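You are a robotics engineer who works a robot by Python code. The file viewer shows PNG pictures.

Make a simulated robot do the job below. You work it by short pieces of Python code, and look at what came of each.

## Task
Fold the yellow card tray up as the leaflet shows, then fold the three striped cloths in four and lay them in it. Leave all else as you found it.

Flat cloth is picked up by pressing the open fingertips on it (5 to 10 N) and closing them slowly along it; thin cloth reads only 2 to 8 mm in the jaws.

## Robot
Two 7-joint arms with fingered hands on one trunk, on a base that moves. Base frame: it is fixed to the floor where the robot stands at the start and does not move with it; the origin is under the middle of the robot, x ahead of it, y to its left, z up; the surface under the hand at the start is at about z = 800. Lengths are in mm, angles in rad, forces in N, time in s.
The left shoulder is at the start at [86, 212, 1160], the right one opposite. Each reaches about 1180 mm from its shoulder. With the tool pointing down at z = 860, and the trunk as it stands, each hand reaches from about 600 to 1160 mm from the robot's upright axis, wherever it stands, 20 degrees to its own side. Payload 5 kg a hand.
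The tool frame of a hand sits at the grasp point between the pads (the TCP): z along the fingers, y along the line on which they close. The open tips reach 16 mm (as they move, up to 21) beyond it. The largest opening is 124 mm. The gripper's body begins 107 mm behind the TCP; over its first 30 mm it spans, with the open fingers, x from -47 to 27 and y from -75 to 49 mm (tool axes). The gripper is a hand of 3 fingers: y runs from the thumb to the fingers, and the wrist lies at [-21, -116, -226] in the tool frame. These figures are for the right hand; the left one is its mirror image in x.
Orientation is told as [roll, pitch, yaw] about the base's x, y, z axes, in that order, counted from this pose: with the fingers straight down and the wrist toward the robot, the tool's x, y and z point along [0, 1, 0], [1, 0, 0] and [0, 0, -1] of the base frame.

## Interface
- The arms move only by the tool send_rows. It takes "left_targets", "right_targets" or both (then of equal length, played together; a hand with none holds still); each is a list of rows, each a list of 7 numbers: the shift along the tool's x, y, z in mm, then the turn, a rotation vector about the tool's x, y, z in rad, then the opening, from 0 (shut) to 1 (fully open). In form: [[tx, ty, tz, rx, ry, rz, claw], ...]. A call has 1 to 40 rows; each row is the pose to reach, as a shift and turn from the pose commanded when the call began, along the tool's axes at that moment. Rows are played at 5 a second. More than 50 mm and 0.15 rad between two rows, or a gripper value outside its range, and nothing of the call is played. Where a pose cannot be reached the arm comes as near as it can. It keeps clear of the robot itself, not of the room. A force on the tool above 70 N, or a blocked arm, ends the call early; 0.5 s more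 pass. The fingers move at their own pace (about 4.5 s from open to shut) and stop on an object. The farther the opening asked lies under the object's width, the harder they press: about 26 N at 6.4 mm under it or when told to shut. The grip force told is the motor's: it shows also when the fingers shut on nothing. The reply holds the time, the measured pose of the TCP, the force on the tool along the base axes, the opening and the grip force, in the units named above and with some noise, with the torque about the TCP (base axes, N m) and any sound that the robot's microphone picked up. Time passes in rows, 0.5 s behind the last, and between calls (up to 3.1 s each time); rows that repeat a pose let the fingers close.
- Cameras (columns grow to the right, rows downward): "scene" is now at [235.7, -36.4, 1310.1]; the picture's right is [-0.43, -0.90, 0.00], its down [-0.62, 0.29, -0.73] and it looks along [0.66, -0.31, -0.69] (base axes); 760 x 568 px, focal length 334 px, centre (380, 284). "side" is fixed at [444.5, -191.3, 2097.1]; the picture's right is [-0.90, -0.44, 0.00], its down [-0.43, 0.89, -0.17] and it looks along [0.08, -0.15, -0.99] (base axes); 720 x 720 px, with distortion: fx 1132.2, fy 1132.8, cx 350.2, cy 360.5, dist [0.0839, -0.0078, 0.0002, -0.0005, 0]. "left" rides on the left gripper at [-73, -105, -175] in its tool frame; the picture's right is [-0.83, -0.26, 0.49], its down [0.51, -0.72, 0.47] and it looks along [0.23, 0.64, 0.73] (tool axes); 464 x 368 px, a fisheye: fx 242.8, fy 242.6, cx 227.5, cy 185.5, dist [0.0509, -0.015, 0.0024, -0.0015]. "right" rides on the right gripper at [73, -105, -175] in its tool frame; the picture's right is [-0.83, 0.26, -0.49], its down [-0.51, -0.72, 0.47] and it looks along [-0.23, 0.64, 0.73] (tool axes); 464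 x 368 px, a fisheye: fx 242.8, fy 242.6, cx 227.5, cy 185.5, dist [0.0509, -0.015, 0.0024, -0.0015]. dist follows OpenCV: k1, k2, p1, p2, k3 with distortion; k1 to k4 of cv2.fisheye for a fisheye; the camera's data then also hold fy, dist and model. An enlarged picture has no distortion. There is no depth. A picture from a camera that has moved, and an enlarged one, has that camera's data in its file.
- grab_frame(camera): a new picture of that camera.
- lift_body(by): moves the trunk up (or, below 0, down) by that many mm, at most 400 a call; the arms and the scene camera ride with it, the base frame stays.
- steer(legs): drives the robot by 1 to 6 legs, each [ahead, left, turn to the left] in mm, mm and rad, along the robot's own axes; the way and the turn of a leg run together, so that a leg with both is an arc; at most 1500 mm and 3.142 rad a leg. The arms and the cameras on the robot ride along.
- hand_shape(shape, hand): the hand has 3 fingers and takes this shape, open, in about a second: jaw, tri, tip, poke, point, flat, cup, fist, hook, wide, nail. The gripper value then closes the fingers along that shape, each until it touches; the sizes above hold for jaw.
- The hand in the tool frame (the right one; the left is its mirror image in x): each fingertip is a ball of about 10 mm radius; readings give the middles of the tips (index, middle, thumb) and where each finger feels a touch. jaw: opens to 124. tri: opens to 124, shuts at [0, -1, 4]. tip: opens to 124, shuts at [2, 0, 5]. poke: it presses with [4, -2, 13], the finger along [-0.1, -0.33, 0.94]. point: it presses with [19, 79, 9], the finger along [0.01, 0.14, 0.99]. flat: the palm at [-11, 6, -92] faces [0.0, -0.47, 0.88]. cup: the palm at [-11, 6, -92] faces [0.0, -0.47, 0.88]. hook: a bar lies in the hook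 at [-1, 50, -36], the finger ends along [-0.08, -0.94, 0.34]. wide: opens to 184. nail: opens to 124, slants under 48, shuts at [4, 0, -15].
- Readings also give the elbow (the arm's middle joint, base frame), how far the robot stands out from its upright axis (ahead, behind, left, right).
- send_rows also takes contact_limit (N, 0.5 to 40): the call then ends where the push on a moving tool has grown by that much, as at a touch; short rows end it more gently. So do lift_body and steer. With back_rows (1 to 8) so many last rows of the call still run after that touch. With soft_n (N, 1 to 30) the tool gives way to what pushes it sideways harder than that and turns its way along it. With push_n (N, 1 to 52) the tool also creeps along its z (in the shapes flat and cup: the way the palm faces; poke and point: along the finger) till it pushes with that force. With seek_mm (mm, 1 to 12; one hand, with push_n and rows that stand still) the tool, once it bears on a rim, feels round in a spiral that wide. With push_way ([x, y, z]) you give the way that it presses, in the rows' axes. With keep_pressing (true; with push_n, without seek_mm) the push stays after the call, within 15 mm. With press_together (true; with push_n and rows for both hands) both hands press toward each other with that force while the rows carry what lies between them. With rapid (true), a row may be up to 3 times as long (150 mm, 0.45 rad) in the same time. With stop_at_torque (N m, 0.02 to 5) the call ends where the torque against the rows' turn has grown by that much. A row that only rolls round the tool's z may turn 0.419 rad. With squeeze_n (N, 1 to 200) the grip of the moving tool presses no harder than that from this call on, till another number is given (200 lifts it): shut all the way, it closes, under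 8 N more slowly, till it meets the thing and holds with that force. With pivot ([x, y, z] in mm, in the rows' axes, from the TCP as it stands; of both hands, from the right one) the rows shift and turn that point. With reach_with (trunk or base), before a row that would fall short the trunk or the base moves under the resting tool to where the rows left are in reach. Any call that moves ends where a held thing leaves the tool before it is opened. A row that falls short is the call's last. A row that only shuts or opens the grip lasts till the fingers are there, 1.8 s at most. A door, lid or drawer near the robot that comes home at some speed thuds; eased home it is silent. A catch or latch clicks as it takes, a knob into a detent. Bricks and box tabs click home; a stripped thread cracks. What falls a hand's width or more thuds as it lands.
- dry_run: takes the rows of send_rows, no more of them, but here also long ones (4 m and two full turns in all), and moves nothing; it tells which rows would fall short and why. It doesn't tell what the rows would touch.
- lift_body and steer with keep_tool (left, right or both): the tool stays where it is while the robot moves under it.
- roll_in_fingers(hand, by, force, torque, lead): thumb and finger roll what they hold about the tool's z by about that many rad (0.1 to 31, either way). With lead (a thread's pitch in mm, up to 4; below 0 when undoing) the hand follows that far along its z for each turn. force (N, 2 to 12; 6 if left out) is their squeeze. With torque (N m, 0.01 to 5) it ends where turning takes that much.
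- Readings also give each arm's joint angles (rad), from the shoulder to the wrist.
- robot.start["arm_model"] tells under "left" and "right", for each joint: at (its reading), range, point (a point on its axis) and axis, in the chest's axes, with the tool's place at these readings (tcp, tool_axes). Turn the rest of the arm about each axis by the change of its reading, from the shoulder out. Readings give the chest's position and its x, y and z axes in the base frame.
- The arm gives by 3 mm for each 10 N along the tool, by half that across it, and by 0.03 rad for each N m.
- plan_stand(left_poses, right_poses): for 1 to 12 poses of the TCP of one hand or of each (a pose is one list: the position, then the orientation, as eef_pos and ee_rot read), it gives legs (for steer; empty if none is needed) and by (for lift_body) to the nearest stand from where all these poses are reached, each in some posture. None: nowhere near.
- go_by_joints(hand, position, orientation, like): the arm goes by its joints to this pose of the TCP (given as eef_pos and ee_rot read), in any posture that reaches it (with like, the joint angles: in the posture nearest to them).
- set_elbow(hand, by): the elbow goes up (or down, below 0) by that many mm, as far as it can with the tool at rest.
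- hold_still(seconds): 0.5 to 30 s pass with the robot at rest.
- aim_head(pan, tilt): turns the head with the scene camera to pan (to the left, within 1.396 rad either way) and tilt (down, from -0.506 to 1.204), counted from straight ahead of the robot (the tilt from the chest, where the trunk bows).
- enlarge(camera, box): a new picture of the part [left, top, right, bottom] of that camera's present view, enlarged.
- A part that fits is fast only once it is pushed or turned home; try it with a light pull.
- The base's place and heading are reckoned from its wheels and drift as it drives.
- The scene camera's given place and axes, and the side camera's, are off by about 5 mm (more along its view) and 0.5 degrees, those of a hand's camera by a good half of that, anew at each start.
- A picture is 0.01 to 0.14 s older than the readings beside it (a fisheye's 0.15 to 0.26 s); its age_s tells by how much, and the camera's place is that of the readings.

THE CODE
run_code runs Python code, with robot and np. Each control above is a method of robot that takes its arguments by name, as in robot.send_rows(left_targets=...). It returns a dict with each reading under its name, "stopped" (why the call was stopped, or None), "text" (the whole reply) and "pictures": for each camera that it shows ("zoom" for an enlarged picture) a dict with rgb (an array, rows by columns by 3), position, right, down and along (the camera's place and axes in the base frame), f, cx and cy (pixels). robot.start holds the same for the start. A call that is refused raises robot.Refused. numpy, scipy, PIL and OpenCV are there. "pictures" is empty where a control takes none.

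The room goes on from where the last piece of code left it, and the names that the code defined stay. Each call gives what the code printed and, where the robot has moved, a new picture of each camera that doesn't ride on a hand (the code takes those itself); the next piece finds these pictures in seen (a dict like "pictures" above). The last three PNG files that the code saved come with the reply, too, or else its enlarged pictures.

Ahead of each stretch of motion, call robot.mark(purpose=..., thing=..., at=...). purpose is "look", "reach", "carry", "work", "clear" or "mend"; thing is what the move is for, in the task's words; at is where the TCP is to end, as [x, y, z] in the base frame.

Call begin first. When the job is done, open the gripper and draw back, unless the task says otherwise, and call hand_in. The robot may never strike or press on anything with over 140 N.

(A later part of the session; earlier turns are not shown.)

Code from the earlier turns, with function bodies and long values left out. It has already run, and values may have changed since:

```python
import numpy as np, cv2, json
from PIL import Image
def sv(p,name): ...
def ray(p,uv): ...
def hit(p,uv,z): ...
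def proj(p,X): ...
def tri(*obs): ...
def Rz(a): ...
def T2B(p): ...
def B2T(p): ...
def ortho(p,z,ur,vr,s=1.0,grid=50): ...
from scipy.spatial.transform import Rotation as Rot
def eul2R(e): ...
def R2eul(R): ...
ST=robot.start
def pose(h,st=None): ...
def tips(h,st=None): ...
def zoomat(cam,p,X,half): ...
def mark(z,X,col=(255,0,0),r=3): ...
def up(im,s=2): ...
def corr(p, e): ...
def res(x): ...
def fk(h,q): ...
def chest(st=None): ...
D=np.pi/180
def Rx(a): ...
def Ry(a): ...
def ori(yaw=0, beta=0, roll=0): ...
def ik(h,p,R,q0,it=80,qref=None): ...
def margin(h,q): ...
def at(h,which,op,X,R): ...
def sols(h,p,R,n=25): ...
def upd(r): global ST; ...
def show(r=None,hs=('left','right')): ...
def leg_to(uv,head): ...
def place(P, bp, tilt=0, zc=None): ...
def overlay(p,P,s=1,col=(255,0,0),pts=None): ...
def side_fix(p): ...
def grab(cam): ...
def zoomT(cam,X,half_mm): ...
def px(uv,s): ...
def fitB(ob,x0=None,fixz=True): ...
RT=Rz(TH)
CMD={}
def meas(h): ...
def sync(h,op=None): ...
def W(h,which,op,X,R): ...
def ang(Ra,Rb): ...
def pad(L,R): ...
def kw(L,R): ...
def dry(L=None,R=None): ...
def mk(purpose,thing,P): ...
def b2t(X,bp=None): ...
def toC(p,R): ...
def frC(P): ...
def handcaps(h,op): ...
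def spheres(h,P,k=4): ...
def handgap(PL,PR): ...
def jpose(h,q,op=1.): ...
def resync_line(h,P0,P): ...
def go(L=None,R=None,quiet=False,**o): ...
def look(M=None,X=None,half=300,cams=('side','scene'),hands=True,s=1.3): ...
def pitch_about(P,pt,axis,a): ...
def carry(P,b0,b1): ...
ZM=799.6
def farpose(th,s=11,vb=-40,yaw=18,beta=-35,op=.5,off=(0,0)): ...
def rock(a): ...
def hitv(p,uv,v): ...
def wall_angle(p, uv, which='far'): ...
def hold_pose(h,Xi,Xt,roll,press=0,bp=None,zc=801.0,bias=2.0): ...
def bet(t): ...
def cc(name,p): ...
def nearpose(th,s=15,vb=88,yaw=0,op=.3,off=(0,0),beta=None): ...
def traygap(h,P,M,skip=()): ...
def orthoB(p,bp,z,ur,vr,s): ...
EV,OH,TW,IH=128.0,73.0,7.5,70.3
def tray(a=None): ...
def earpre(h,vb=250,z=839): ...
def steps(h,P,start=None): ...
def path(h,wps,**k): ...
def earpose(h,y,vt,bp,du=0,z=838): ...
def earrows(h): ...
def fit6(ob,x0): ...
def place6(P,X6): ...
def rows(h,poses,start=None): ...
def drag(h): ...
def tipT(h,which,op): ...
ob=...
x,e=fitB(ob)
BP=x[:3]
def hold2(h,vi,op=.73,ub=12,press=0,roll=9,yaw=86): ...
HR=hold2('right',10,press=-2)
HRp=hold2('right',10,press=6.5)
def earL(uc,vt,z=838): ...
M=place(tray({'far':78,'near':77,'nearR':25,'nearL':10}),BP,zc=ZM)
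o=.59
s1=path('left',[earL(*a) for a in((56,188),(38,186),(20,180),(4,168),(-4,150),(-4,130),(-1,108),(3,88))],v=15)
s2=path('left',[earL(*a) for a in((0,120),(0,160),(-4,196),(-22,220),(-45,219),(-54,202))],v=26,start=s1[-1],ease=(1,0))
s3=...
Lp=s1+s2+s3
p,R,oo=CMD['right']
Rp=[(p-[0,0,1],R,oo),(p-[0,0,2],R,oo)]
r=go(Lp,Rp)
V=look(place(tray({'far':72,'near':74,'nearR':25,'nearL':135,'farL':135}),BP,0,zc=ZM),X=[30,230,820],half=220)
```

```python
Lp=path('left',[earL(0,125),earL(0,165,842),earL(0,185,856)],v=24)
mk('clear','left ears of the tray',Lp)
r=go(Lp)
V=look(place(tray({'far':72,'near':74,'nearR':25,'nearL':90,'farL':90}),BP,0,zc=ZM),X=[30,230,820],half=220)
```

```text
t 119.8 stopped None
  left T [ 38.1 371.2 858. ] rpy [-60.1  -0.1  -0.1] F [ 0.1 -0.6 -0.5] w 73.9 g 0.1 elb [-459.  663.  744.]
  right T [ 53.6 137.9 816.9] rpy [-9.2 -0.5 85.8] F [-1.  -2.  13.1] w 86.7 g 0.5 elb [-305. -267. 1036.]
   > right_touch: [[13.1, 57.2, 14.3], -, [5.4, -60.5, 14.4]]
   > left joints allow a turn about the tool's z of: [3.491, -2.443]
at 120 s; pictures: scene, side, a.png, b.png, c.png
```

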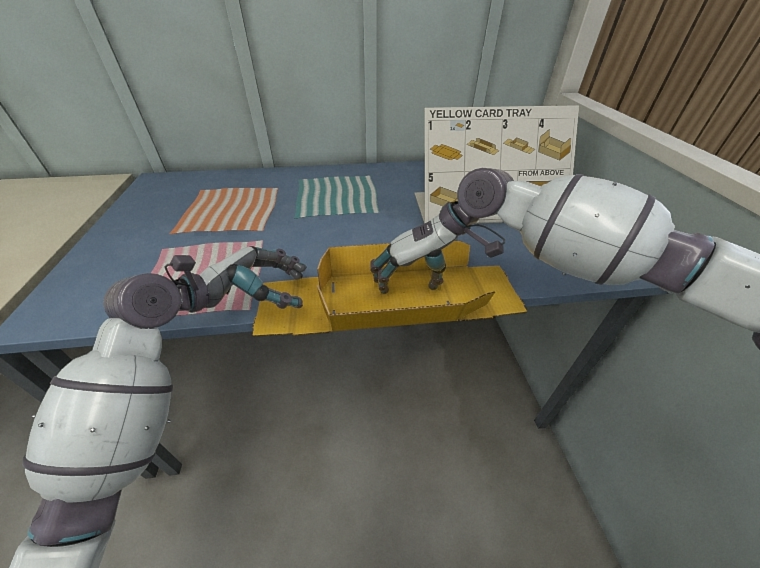

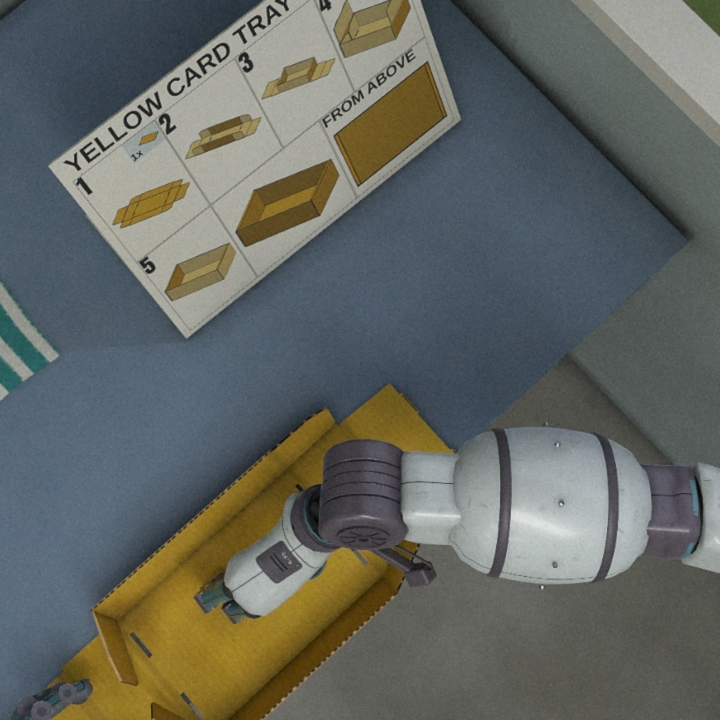

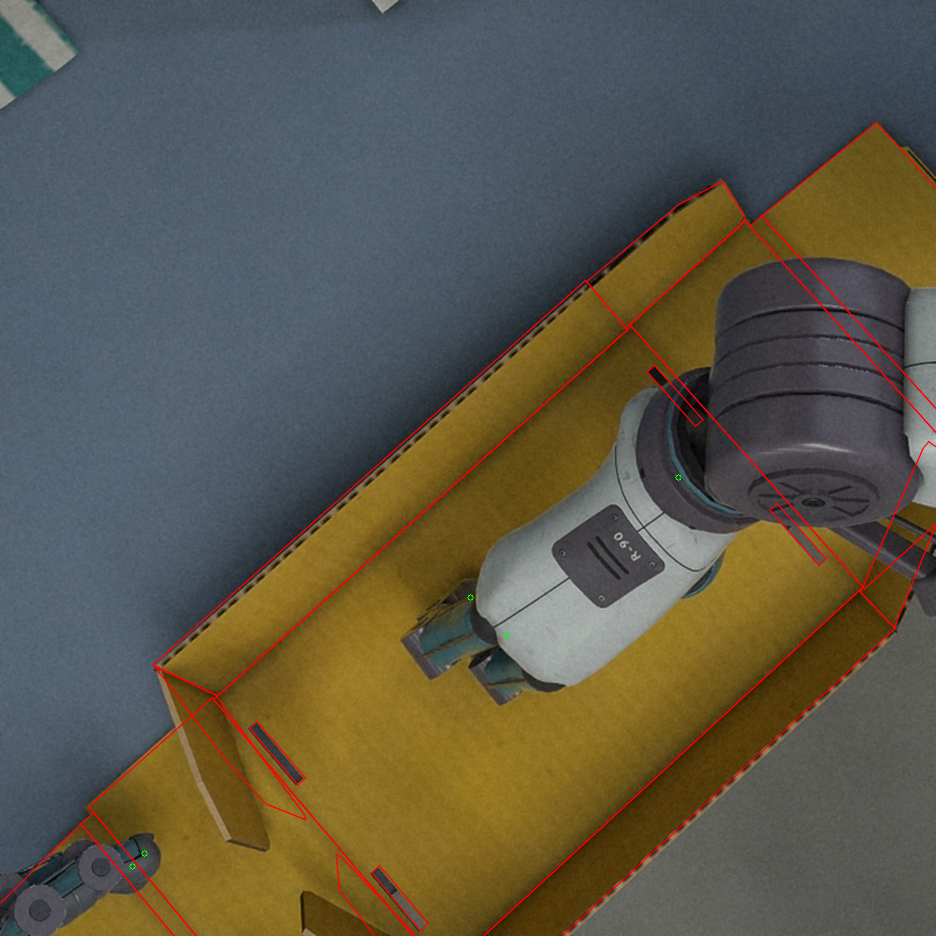

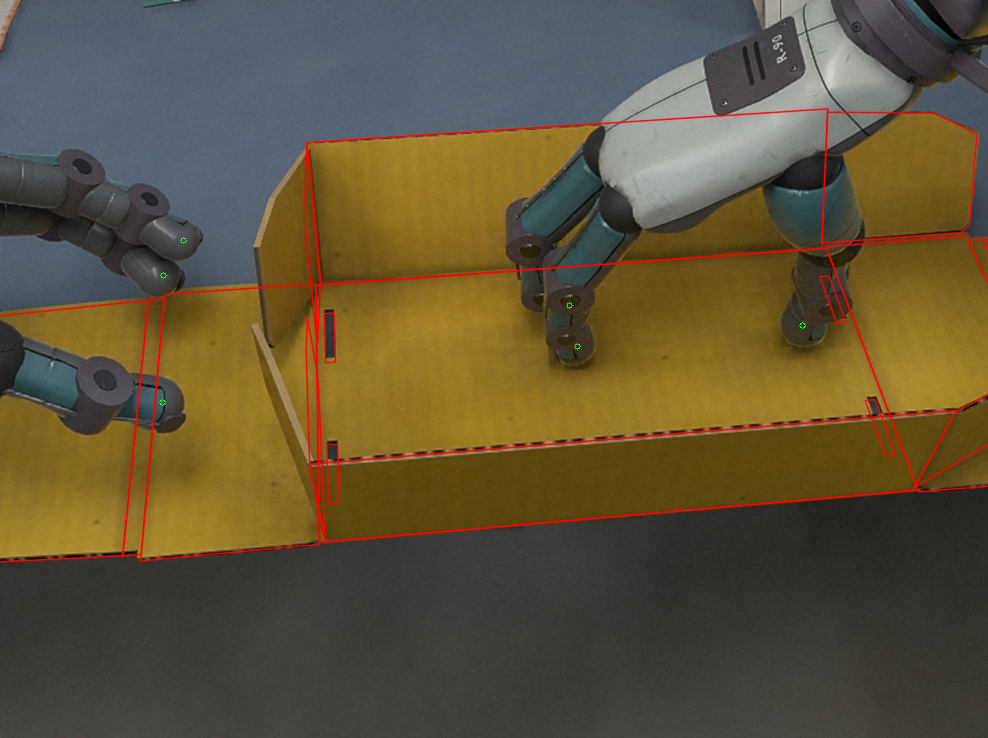

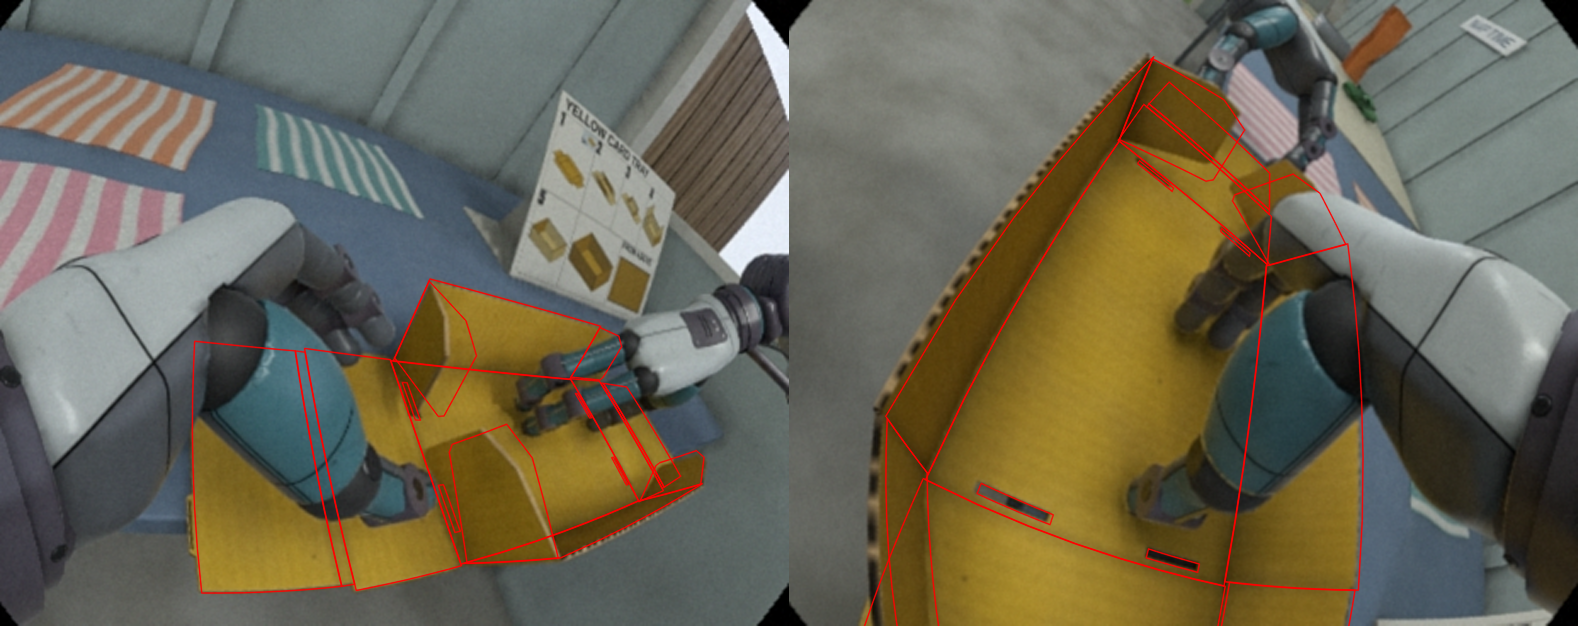

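```python
HL=hold2('left',18,op=.5,press=-2,roll=7); HLp=hold2('left',18,op=.5,press=7.5,roll=7)
def earR(u,v,z=836,op=.58,beta=46): return W('right','thumb',op,b2t([u,-v,z]),ori(90+BP[2]/D,beta))
p,R,o=CMD['right']
E0=earR(118,186)
Rp=path('right',[(p+[0,0,35],R,o),(p+[18,-28,98],ori(88,14,-5),.66),earR(105,165,900,beta=38),earR(120,183,858,beta=45),E0],v=28,w=.11)
p,R,o=CMD['left']
Lp=path('left',[(p+[0,-8,55],ori(-16,0,-45),.55),(HL[0]+[0,55,125],ori(-58,0,-10),.5),(HL[0]+[0,3,60],HL[1],.5),HL],v=32,w=.125)+[((HL[0]+HLp[0])/2,HL[1],.5),HLp]
Rp=[CMD['right']]*3+Rp
Lp,Rp=pad(Lp,Rp); M=place(tray({'far':73,'near':74,'nearR':25,'nearL':72,'farL':72}),BP,zc=ZM)
print(len(Lp),min(handgap(a,b)[0] for a,b in zip(Lp,Rp)))
print([traygap('left',P,M) for P in Lp]); print([traygap('right',P,M) for P in Rp[3:]])
t1=path('right',[earR(*a) for a in((98,186),(80,184),(62,176),(48,162),(42,145),(43,125),(48,104),(55,85))],v=15,start=E0)
t2=path('right',[earR(*a) for a in((47,120),(40,175),(8,214),(-40,224),(-76,212))],v=27,start=t1[-1],ease=(1,0))
t3=path('right',[earR(*a) for a in((-84,190),(-63,176),(-48,162),(-42,145),(-43,125),(-48,104),(-54,85))],v=15,start=t2[-1],ease=(0,1))
print(len(t1+t2+t3),min(handgap(HLp,P) for P in t1+t2+t3))
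M2=place(tray({'far':73,'near':74,'nearR':25,'nearL':72,'farL':72,'farR':75}),BP,zc=ZM); print([traygap('right',P,M2)[0] for P in t2])
dry(Lp,Rp);
```

```text
24 104.3
[(18.0, 'index', 'farL'), (14.0, 'index', 'farL'), (17.2, 'index', 'farL'), (21.8, 'middle', 'farL'), (21.6, 'middle', 'farL'), (21.7, 'middle', 'farL'), (22.9, 'middle', 'farL'), (25.5, 'middle', 'farL'), (30.1, 'middle', 'farL'), (36.4, 'middle', 'farL'), (44.0, 'middle', 'farL'), (52.3, 'middle', 'farL'), (54.3, 'thumb', 'nearL'), (54.3, 'thumb', 'nearL'), (50.7, 'thumb', 'farL'), (42.3, 'thumb', 'farL'), (35.5, 'thumb', 'farL'), (32.7, 'thumb', 'farL'), (33.5, 'thumb', 'farL'), (32.8, 'index', 'floor'), (9.7, 'index', 'floor'), (-2.7, 'index', 'floor'), (-7.5, 'index', 'floor'), (-11.8, 'index', 'floor')]
[(-0.8, 'index', 'floor'), (20.4, 'index', 'floor'), (47.1, 'middle', 'far'), (50.5, 'middle', 'far'), (54.4, 'middle', 'far'), (41.5, 'thumb', 'farR'), (27.2, 'thumb', 'farR'), (19.9, 'thumb', 'farR'), (16.9, 'thumb', 'farR'), (4.7, 'thumb', 'farR'), (8.6, 'thumb', 'farR'), (7.0, 'thumb', 'farR'), (7.0, 'thumb', 'farR'), (7.0, 'thumb', 'farR'), (7.0, 'thumb', 'farR'), (7.0, 'thumb', 'farR'), (7.0, 'thumb', 'farR'), (7.0, 'thumb', 'farR'), (7.0, 'thumb', 'farR'), (7.0, 'thumb', 'farR'), (7.0, 'thumb', 'farR')]
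34 (np.float64(10.5), 'middle', 'index')
[-17.7, -13.4, -12.9, 9.6, 16.5, 10.9, 16.7, 20.8, 12.7, 10.3]
dry: every row is in reach
left fingertips at the last pose, as now bent (base frame): [[533.0, -111.0, 804.0], [554.0, -118.0, 807.0], [571.0, -25.0, 807.0]]
right fingertips at the last pose, as now bent (base frame): [[571.0, -268.0, 907.0], [593.0, -276.0, 908.0], [549.0, -339.0, 831.0]]
at 120 s; pictures: scene, side
```

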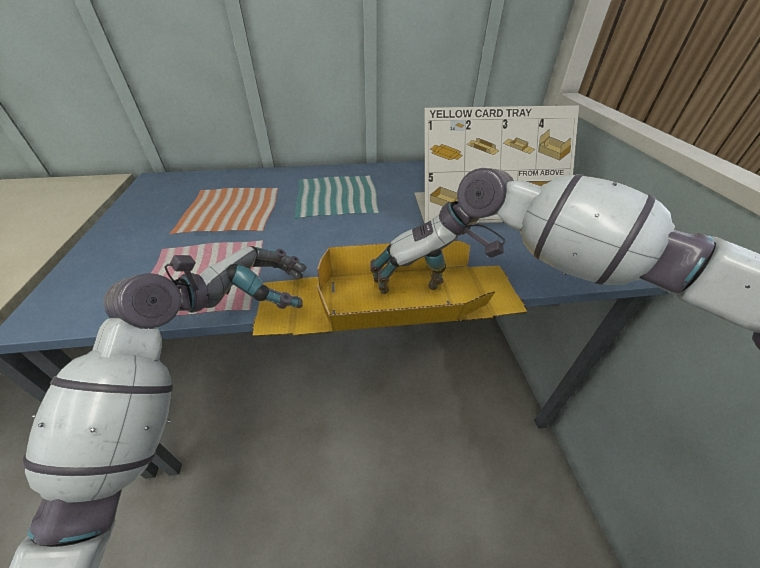

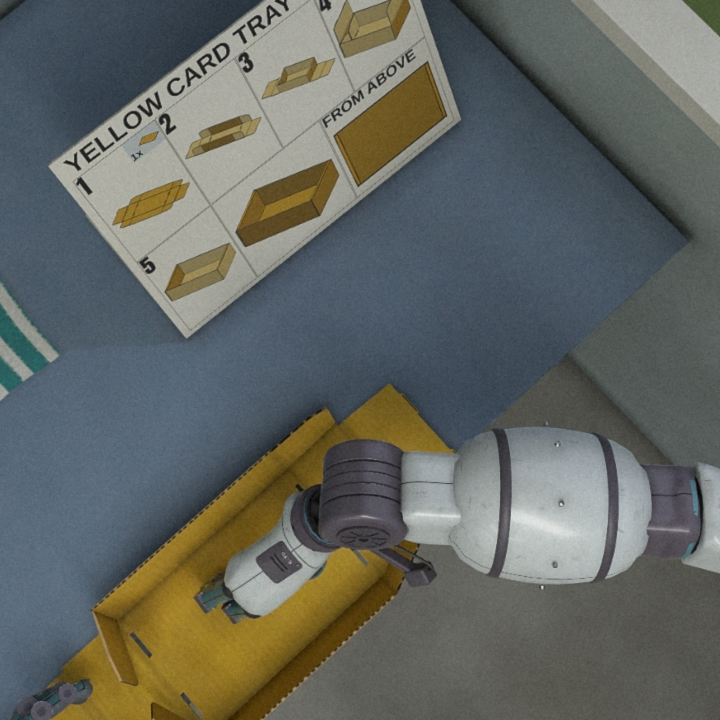

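```python
HL=hold2('left',25,op=.5,press=-2,roll=7); HLp=hold2('left',25,op=.5,press=7.5,roll=7)
p,R,o=CMD['right']; E0=earR(122,186)
Rp=[CMD['right']]*7+path('right',[(p+[0,0,35],R,o),(p+[18,-28,98],ori(88,14,-5),.66),earR(108,165,910,beta=38),earR(128,183,868,beta=45),E0],n=16)
p,R,o=CMD['left']
Lp=path('left',[(p+[0,-8,55],ori(-16,0,-45),.55),(HL[0]+[0,50,125],ori(-58,0,-10),.5),(HL[0]+[0,2,60],HL[1],.5),HL],n=20)+[((HL[0]+HLp[0])/2,HL[1],.5),HLp]
Lp,Rp=pad(Lp,Rp)
print(len(Lp),min(handgap(a,b)[0] for a,b in zip(Lp,Rp)),min(traygap('left',P,M,('floor',))[0] for P in Lp),min(traygap('right',P,M,('floor',))[0] for P in Rp))
mk('reach','right ears of the tray',Rp)
r=go(Lp,Rp); print(r['right_joint angles'])
V=look(M,X=[30,120,820],half=260)
```

```text
23 60.7 7.3 11.0
t 125.5 stopped None
  left T [ 56.3 248.4 818.1] rpy [  6.9  -0.4 -86.1] F [ 1.6  2.  15.9] w 61.8 g 0.2 elb [-265.  637.  878.]
  right T [159.1  25.3 872.9] rpy [ -0.2 -45.8  90.1] F [-0.1  0.6  0.1] w 71.6 g 0.1 elb [-259. -186.  985.]
   > left_touch: [[-14.5, 42.8, 16.3], -, [-6.3, -48.3, 16.0]]
   > left joints allow a turn about the tool's z of: [2.618, -2.793]
   > right joints allow a turn about the tool's z of: [4.363, -0.524]
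[1.628, 0.625, -0.864, 0.756, 2.463, -1.566, -1.616]
at 126 s; pictures: scene, side, a.png, b.png, c.png
```

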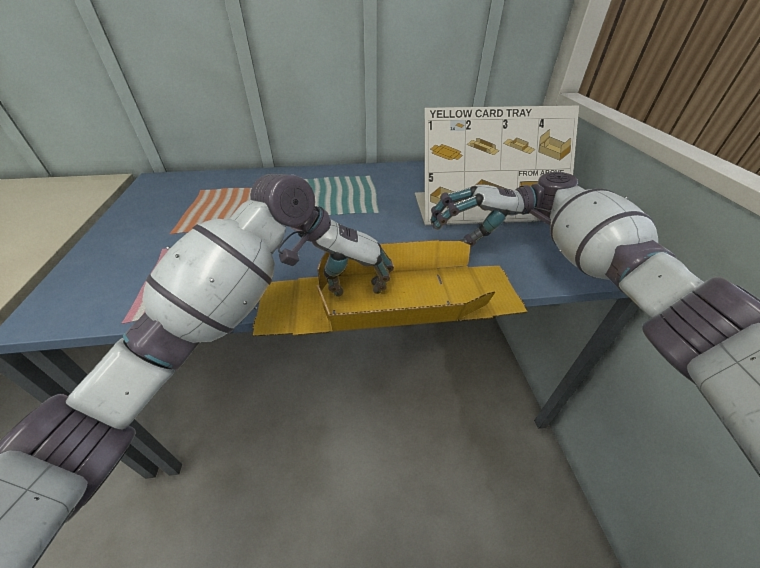

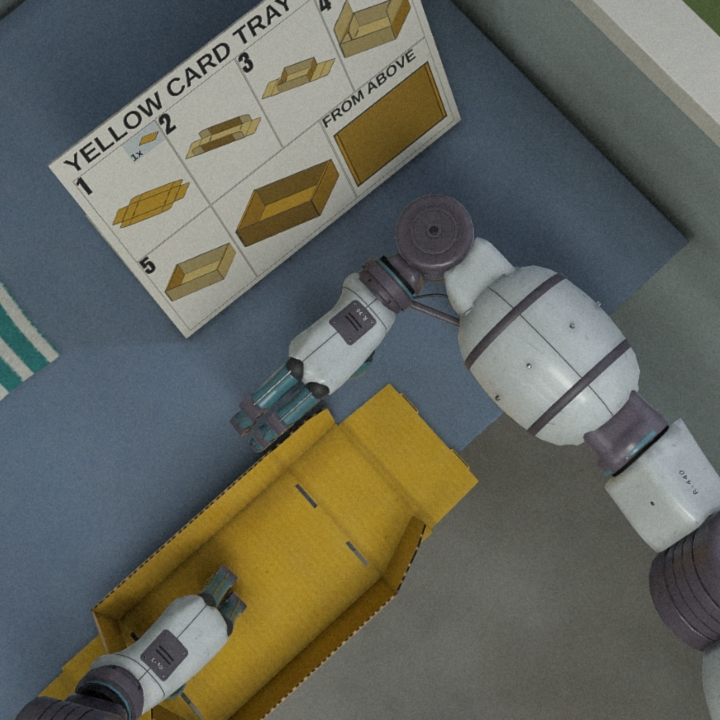

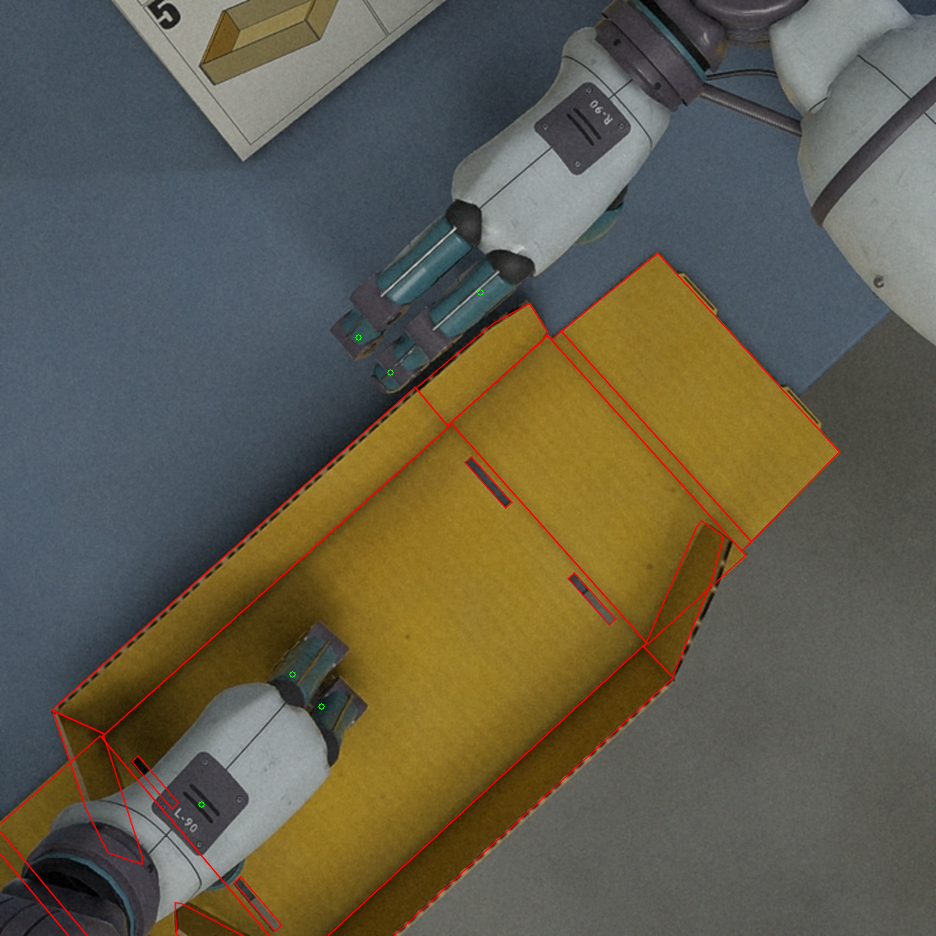

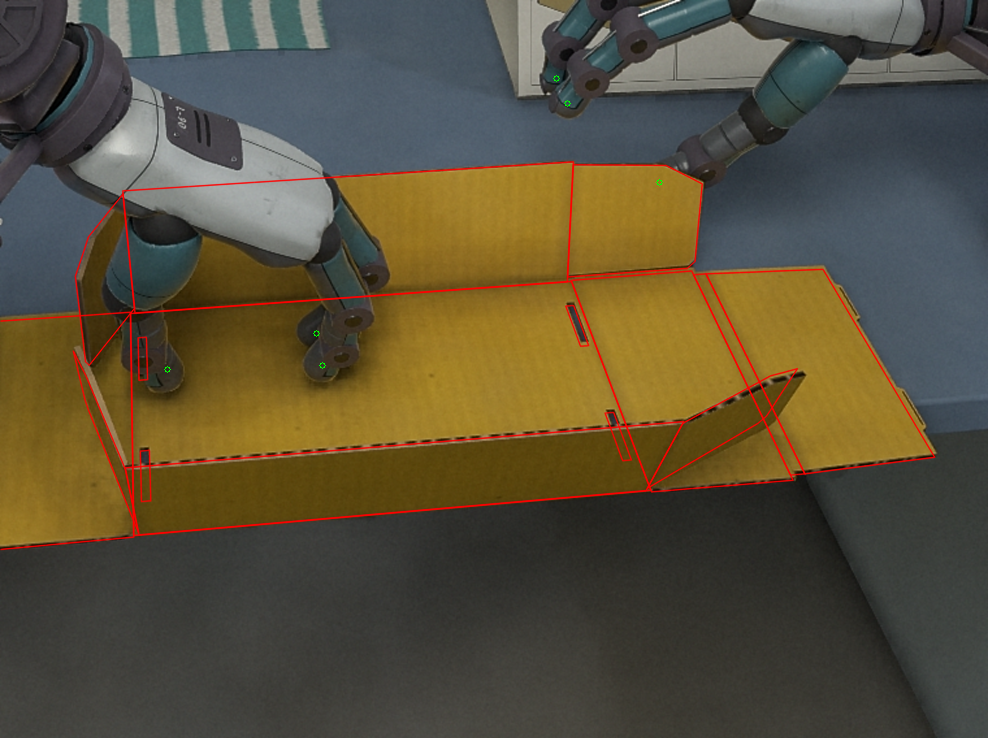

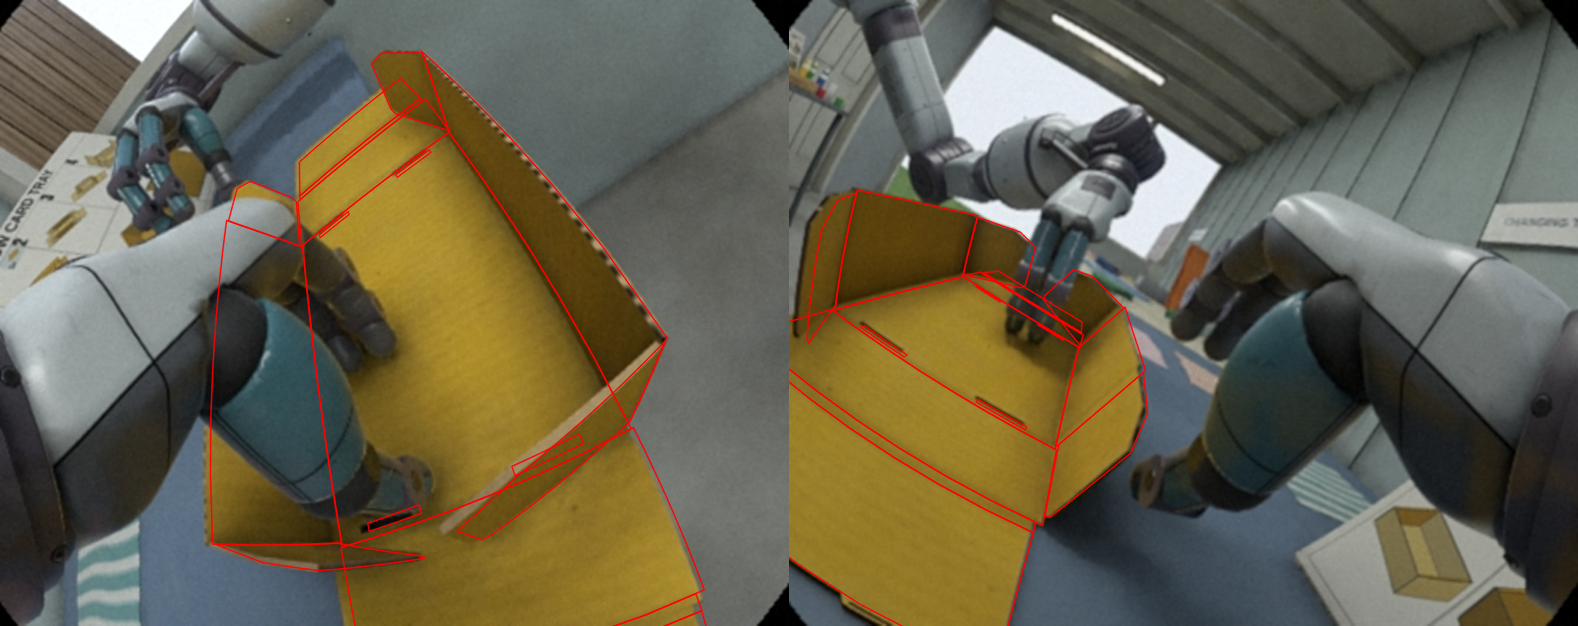

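```python
t1=path('right',[earR(*a) for a in((98,186),(80,184),(62,176),(48,162),(42,145),(43,125),(48,104),(55,85))],v=15.5)
t2=path('right',[earR(*a) for a in((47,120),(40,175),(8,214),(-40,225),(-77,214))],v=27,start=t1[-1],ease=(1,0))
t3=path('right',[earR(*a) for a in((-85,191),(-64,177),(-48,162),(-42,145),(-43,125),(-48,104),(-54,85))],v=15.5,start=t2[-1],ease=(0,1))
Rp=t1+t2+t3; print(len(Rp),min(handgap(CMD['left'],P) for P in Rp))
d=dry(None,Rp)
if 'every row is in reach' in d['text']:
    mk('work','right ears of the tray',Rp)
    r=go(None,Rp)
    V=look(place(tray({'far':73,'near':74,'nearR':148,'farR':75,'nearL':72,'farL':72}),BP,zc=ZM),X=[30,120,820],half=240)
```

```text
34 (np.float64(16.3), 'middle', 'index')
dry: every row is in reach
right fingertips at the last pose, as now bent (base frame): [[450.0, -111.0, 902.0], [473.0, -121.0, 902.0], [433.0, -174.0, 836.0]]
t 132.8 stopped None
  left T [ 56.4 249.1 818.3] rpy [  6.9  -0.8 -86.2] F [ 1.   3.9 15.8] w 62.1 g 0.1 elb [-266.  637.  877.]
  right T [-16.3 127.6 872.4] rpy [ -0.2 -45.8  90.2] F [-0.1 -0.3  0.1] w 71.3 g 0.1 elb [-403. -282.  919.]
   > left_touch: [[-13.3, 43.0, 16.1], -, [-4.7, -48.1, 15.7]]
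   > right_touch: [-, -, [8.2, -44.0, 9.7]]
   > right joints allow a turn about the tool's z of: [1.047, -2.094]
at 133 s; pictures: scene, side, a.png, b.png, c.png
```

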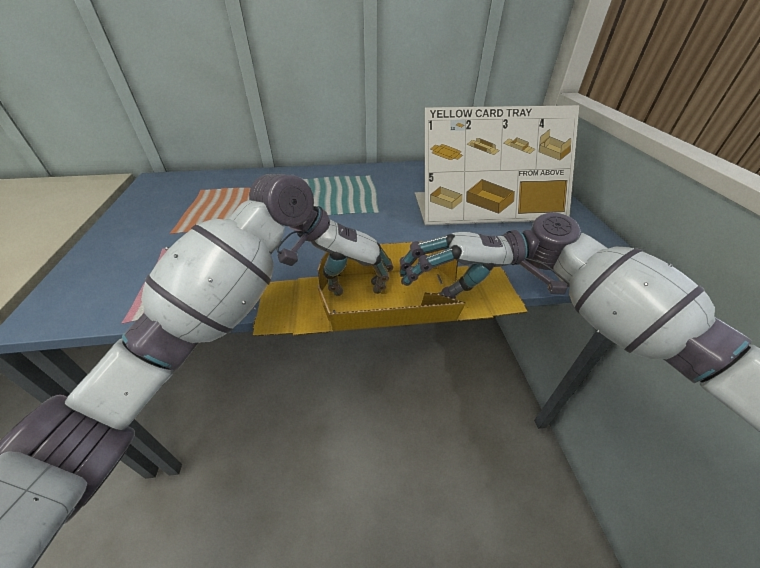

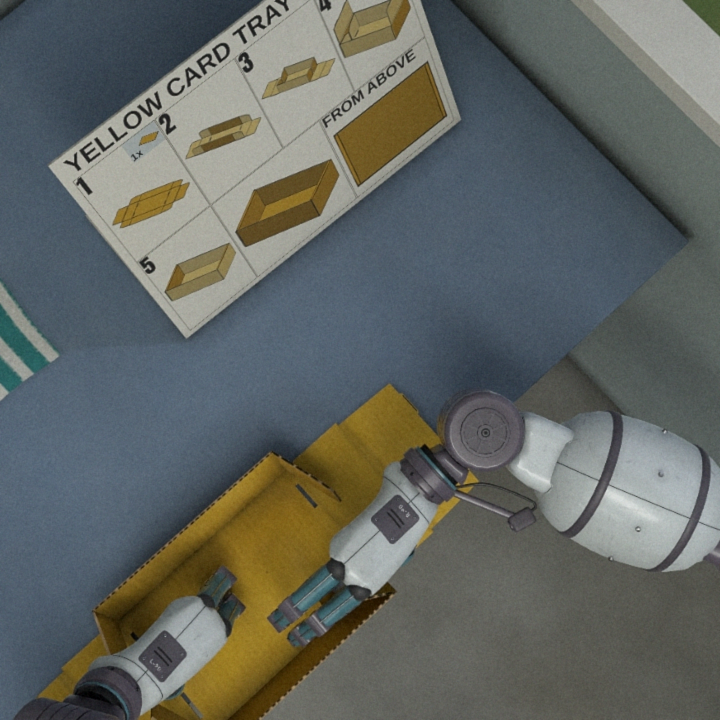

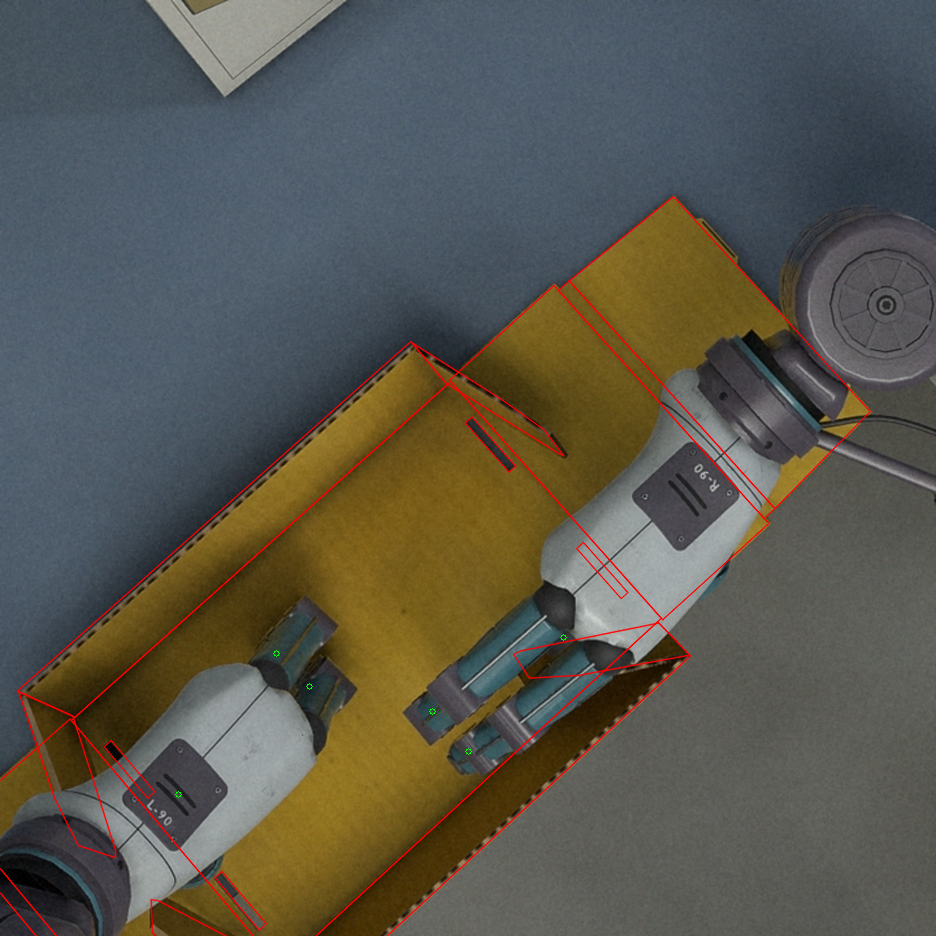

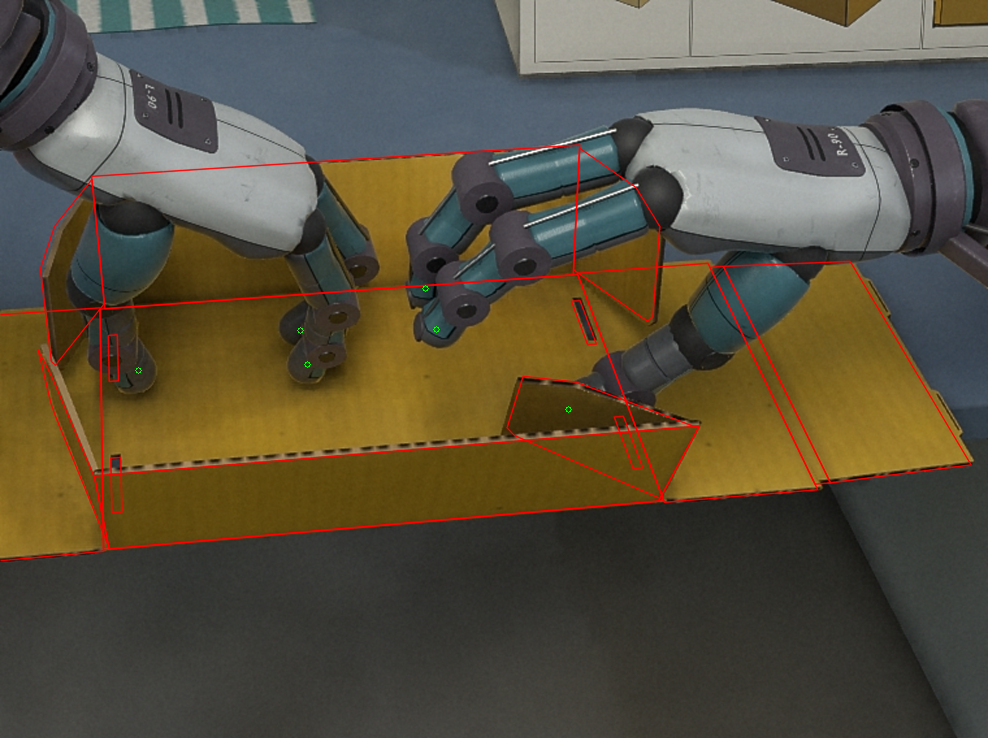

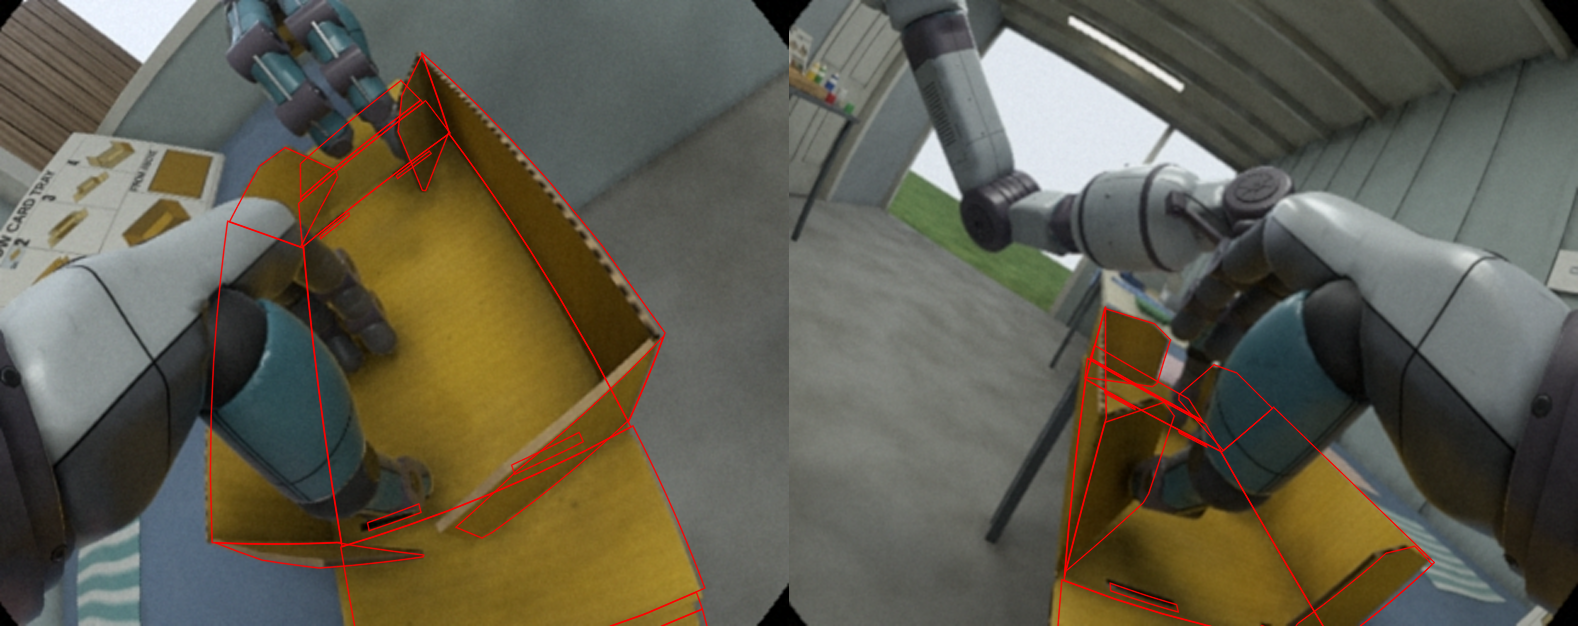

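```python
def ontool(h,p,uv,x):
    pp,R=pose(h); d=ray(p,uv)[0]@R; o=(p['position']-pp)@R; return o+d*(x-o[0])/d[0]
for k,uv,x in [('iPIP',(523,267),19),('iDIP',(466,311),17),('mPIP',(486,203),-6),('mDIP',(435,264),-7),('iMCP',(662,200),8),('mMCP',(635,143),-18),('itip',(437,330),8.5),('tMCP',(700,338),0),('thenar',(760,295),0),('tCMC',(795,262),0)]:
    print(k,ontool('right',V['scene'],px(uv,1.3),x))
print(ST['right_fingertips'],ST['right_width'])
for n,a,b,r_ in handcaps('right',.58)[:10]: print(n,a,b,r_)
Z=zoomT('scene',[20,90,880],130); X,rr,N=spheres('right',(*meas('right'),.58),3)
im=up(Z['rgb'],1.5).copy()
for x,r_ in zip(X,rr):
    uv=(proj(Z,T2B(x))[0]+.5)*1.5-.5; cv2.circle(im,tuple(int(a) for a in uv),int(1.5*r_*Z['f']/((T2B(x)-Z['position'])@Z['along'])),(255,0,0),1)
Image.fromarray(im).save('a.png')
```

```text
iPIP [ 19.   52.1 -43.5]
iDIP [ 17.   50.1 -12.7]
mPIP [ -6.   69.4 -45.2]
mDIP [ -7.   60.3 -10.4]
iMCP [  8.   27.  -97.9]
mMCP [ -18.    37.3 -100.8]
itip [ 8.5 44.3  6. ]
tMCP [  0.  -57.7 -62.9]
thenar [  0.  -56.9 -94.8]
tCMC [   0.   -52.5 -115.3]
[[8.4, 45.2, 5.8], [-16.6, 46.0, 5.6], [0.2, -47.0, 2.9]] 71.3
index [  8.  38. -93.] [  7.   41.9 -40.3] 13
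index [  7.   41.9 -40.3] [  6.   43.4 -10. ] 12
index [  6.   43.4 -10. ] [ 9.  45.7  9.2] 10.5
middle [-18.  42. -93.] [-18.   66.6 -41. ] 13
middle [-18.   66.6 -41. ] [-18.   59.9  -7.7] 12
middle [-18.   59.9  -7.7] [-16.   46.1   9.4] 10.5
thumb [   0.  -35. -122.] [  0.  -36.9 -96.1] 24
thumb [  0.  -36.9 -96.1] [  0.  -43.5 -63.1] 22
thumb [  0.  -43.5 -63.1] [ -2.  -44.5 -18. ] 14
thumb [ -2.  -44.5 -18. ] [  0.  -46.6   6.9] 12
at 133 s; pictures: a.png
```

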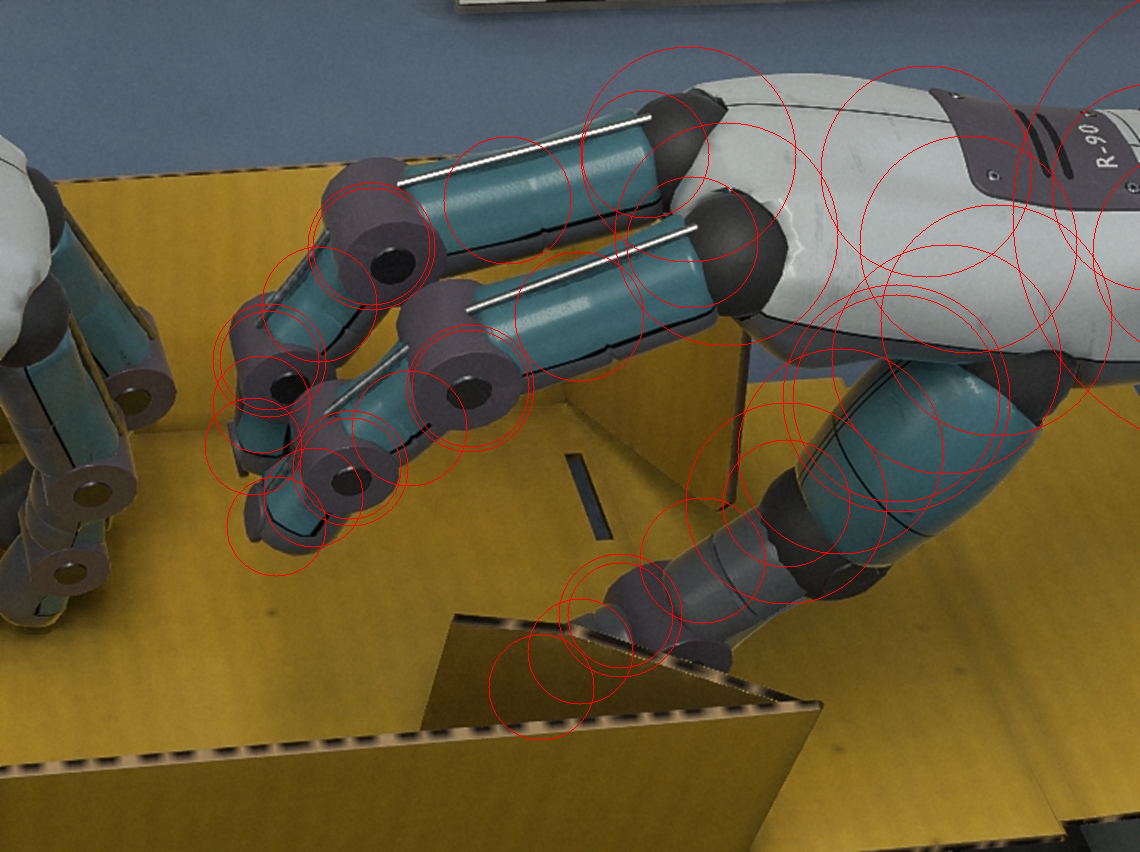

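```python
def handcaps(h,op):
    sx=1 if h=='right' else -1; f=(op-.58)/.42
    L=lambda a,b:np.array(a,float)+(np.array(b,float)-a)*f
    I=[np.array((8,30,-97.)),L((7,52,-43),(7,55,-43)),L((6,50,-13),(6,64,-14)),tipT('right','index',op)]
    Mi=[np.array((-18,38,-99.)),L((-18,69,-45),(-18,79,-49)),L((-18,60,-11),(-18,81,-15)),tipT('right','middle',op)]
    Tm=[np.array((0,-44,-119.)),np.array((0,-50,-95.)),L((0,-55,-63),(0,-58,-66)),L((0,-52,-22),(0,-66,-22)),tipT('right','thumb',op)]
    C=[]
    for F,n in((I,'index'),(Mi,'middle')):
        for i,r in enumerate((12.5,11,9.3)): C.append((n+str(i),F[i],F[i+1],r))
    for i,r in enumerate((22,17,12.5,10)): C.append(('thumb%d'%i,Tm[i],Tm[i+1],r))
    C+=[('palm',(5,22,-102),(-2,-55,-160),19),('palm',(-22,22,-102),(-25,-55,-160),19),('wrist',(-21,-75,-172),(-21,-116,-226),52),('cam',(73,-105,-180),(80,-118,-195),22),('cam',(73,-110,-185),(0,-80,-175),10)]
    m=np.array([sx,1,1.])
    return [(n,np.array(a,float)*m,np.array(b,float)*m,r) for n,a,b,r in C]
def mirror(R): return np.diag([1,-1,1.])@R@np.diag([-1,1,1.])
def Oe(eps,psi):
    e,s=eps*D,psi*D; z=np.array([np.cos(e),0,-np.sin(e)]); n=np.array([np.sin(e),0,np.cos(e)]); y=np.cos(s)*np.array([0,1.,0])+np.sin(s)*n
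    return np.stack([np.cross(y,z),y,z],1)
def slerp(Ra,Rb,t): return Ra@Rot.from_rotvec(Rot.from_matrix(Ra.T@Rb).as_rotvec()*t).as_matrix()
def flapframe(th,ga):
    # right end, blank frame: second top crease, direction along the flap, outer normal
    d=lambda t:np.array([0,-np.cos(t*D),np.sin(t*D)])
    o2=np.array([0,-EV,ZM])+d(th)*OH+d(th+ga/2)*TW; t=th+ga
    return o2,d(t),np.array([0,-np.sin(t*D),-np.cos(t*D)])
def solve_end(th,ga,c,ub,R,op,info=False):
    o2,d,n=flapframe(th,ga); tip=R@tipT('right','fingers',op)
    X,rr,N=spheres('right',(np.zeros(3),R,op),7); k=np.array([s[:3] in('ind','mid') for s in N]); X,rr,N=X[k],rr[k],np.array(N)[k]
    for off in np.arange(60,-20,-.25):
        p=o2+d*c+n*off+[ub,0,0]-tip; Y=X+p-o2; a=Y@d; b=Y@n; hw=79-3.5*np.clip(a,0,IH)/IH
        g=np.sqrt(np.maximum(0,np.abs(Y[:,0])-hw)**2+np.maximum(0,np.maximum(a-IH,-a-7))**2+b**2)-rr-1.5
        if g.min()<=0: break
    i=g.argmin()
    if info:
        th_=p+R@tipT('right','thumb',op); ix=p+R@tipT('right','index',op); md=p+R@tipT('right','middle',op)
        wn=np.array([0,-np.sin(th*D),-np.cos(th*D)]); wd=np.array([0,-np.cos(th*D),np.sin(th*D)]); q=th_-[0,-EV,ZM]
        print('%3d %3d'%(th,ga),N[i],'u %.0f c %.0f'%(Y[i,0],a[i]),'| tips c %.0f %.0f'%((ix-o2)@d,(md-o2)@d),'| thumb u %.0f gap %.0f r %.0f z %.0f'%(th_[0],q@wn-11.5,q@wd,th_[2]),'| wrist',(p+R@[-21,-116,-226]).round())
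    return p,R,op
RA=Oe(36,5); RB=ori(90,46,-28); RC=ori(90,0,-12)
OPE=.38
for th,ga,c,ub,R in [(0,0,45,-62,RA),(12,8,45,-62,RA),(28,20,45,-62,slerp(RA,RB,.08)),(44,32,45,-55,slerp(RA,RB,.25)),(58,43,44,-42,slerp(RA,RB,.5)),(72,52,42,-27,slerp(RA,RB,.75)),(83,60,40,-12,slerp(RA,RB,.93)),(90,68,38,0,RB),(90,90,42,3,slerp(RB,RC,.35)),(90,108,48,4,slerp(RB,RC,.68)),(90,122,54,4,RC)]:
    solve_end(th,ga,c,ub,R,OPE,True)
```

```text
0   0 middle1 u -87 c 18 | tips c 44 46 | thumb u -68 gap 43 r 192 z 745 | wrist [-246. -404.  891.]
 12   8 middle1 u -87 c 33 | tips c 41 49 | thumb u -68 gap 56 r 197 z 775 | wrist [-246. -418.  921.]
 28  20 middle1 u -86 c 59 | tips c 37 53 | thumb u -67 gap 62 r 195 z 826 | wrist [-239. -430.  972.]
 44  32 middle1 u -68 c 77 | tips c 36 54 | thumb u -59 gap 50 r 170 z 874 | wrist [-216. -414. 1018.]
 58  43 index1 u -61 c 55 | tips c 37 51 | thumb u -44 gap 35 r 130 z 885 | wrist [-179. -391. 1019.]
 72  52 index2 u -37 c 39 | tips c 39 45 | thumb u -29 gap 27 r 98 z 881 | wrist [-141. -380.  996.]
 83  60 index2 u -23 c 40 | tips c 40 40 | thumb u -15 gap 13 r 74 z 870 | wrist [-111. -365.  967.]
 90  68 index2 u -11 c 40 | tips c 40 36 | thumb u -4 gap 2 r 59 z 859 | wrist [ -93. -351.  948.]
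 90  90 index2 u -8 c 44 | tips c 44 40 | thumb u -2 gap -0 r 59 z 859 | wrist [ -73. -318. 1010.]
 90 108 index2 u -8 c 50 | tips c 50 46 | thumb u -1 gap -2 r 59 z 858 | wrist [ -51. -273. 1056.]
 90 122 index2 u -8 c 55 | tips c 55 53 | thumb u 0 gap -3 r 59 z 859 | wrist [ -27. -218. 1088.]
at 133 s; pictures: none, as the robot has not moved
```

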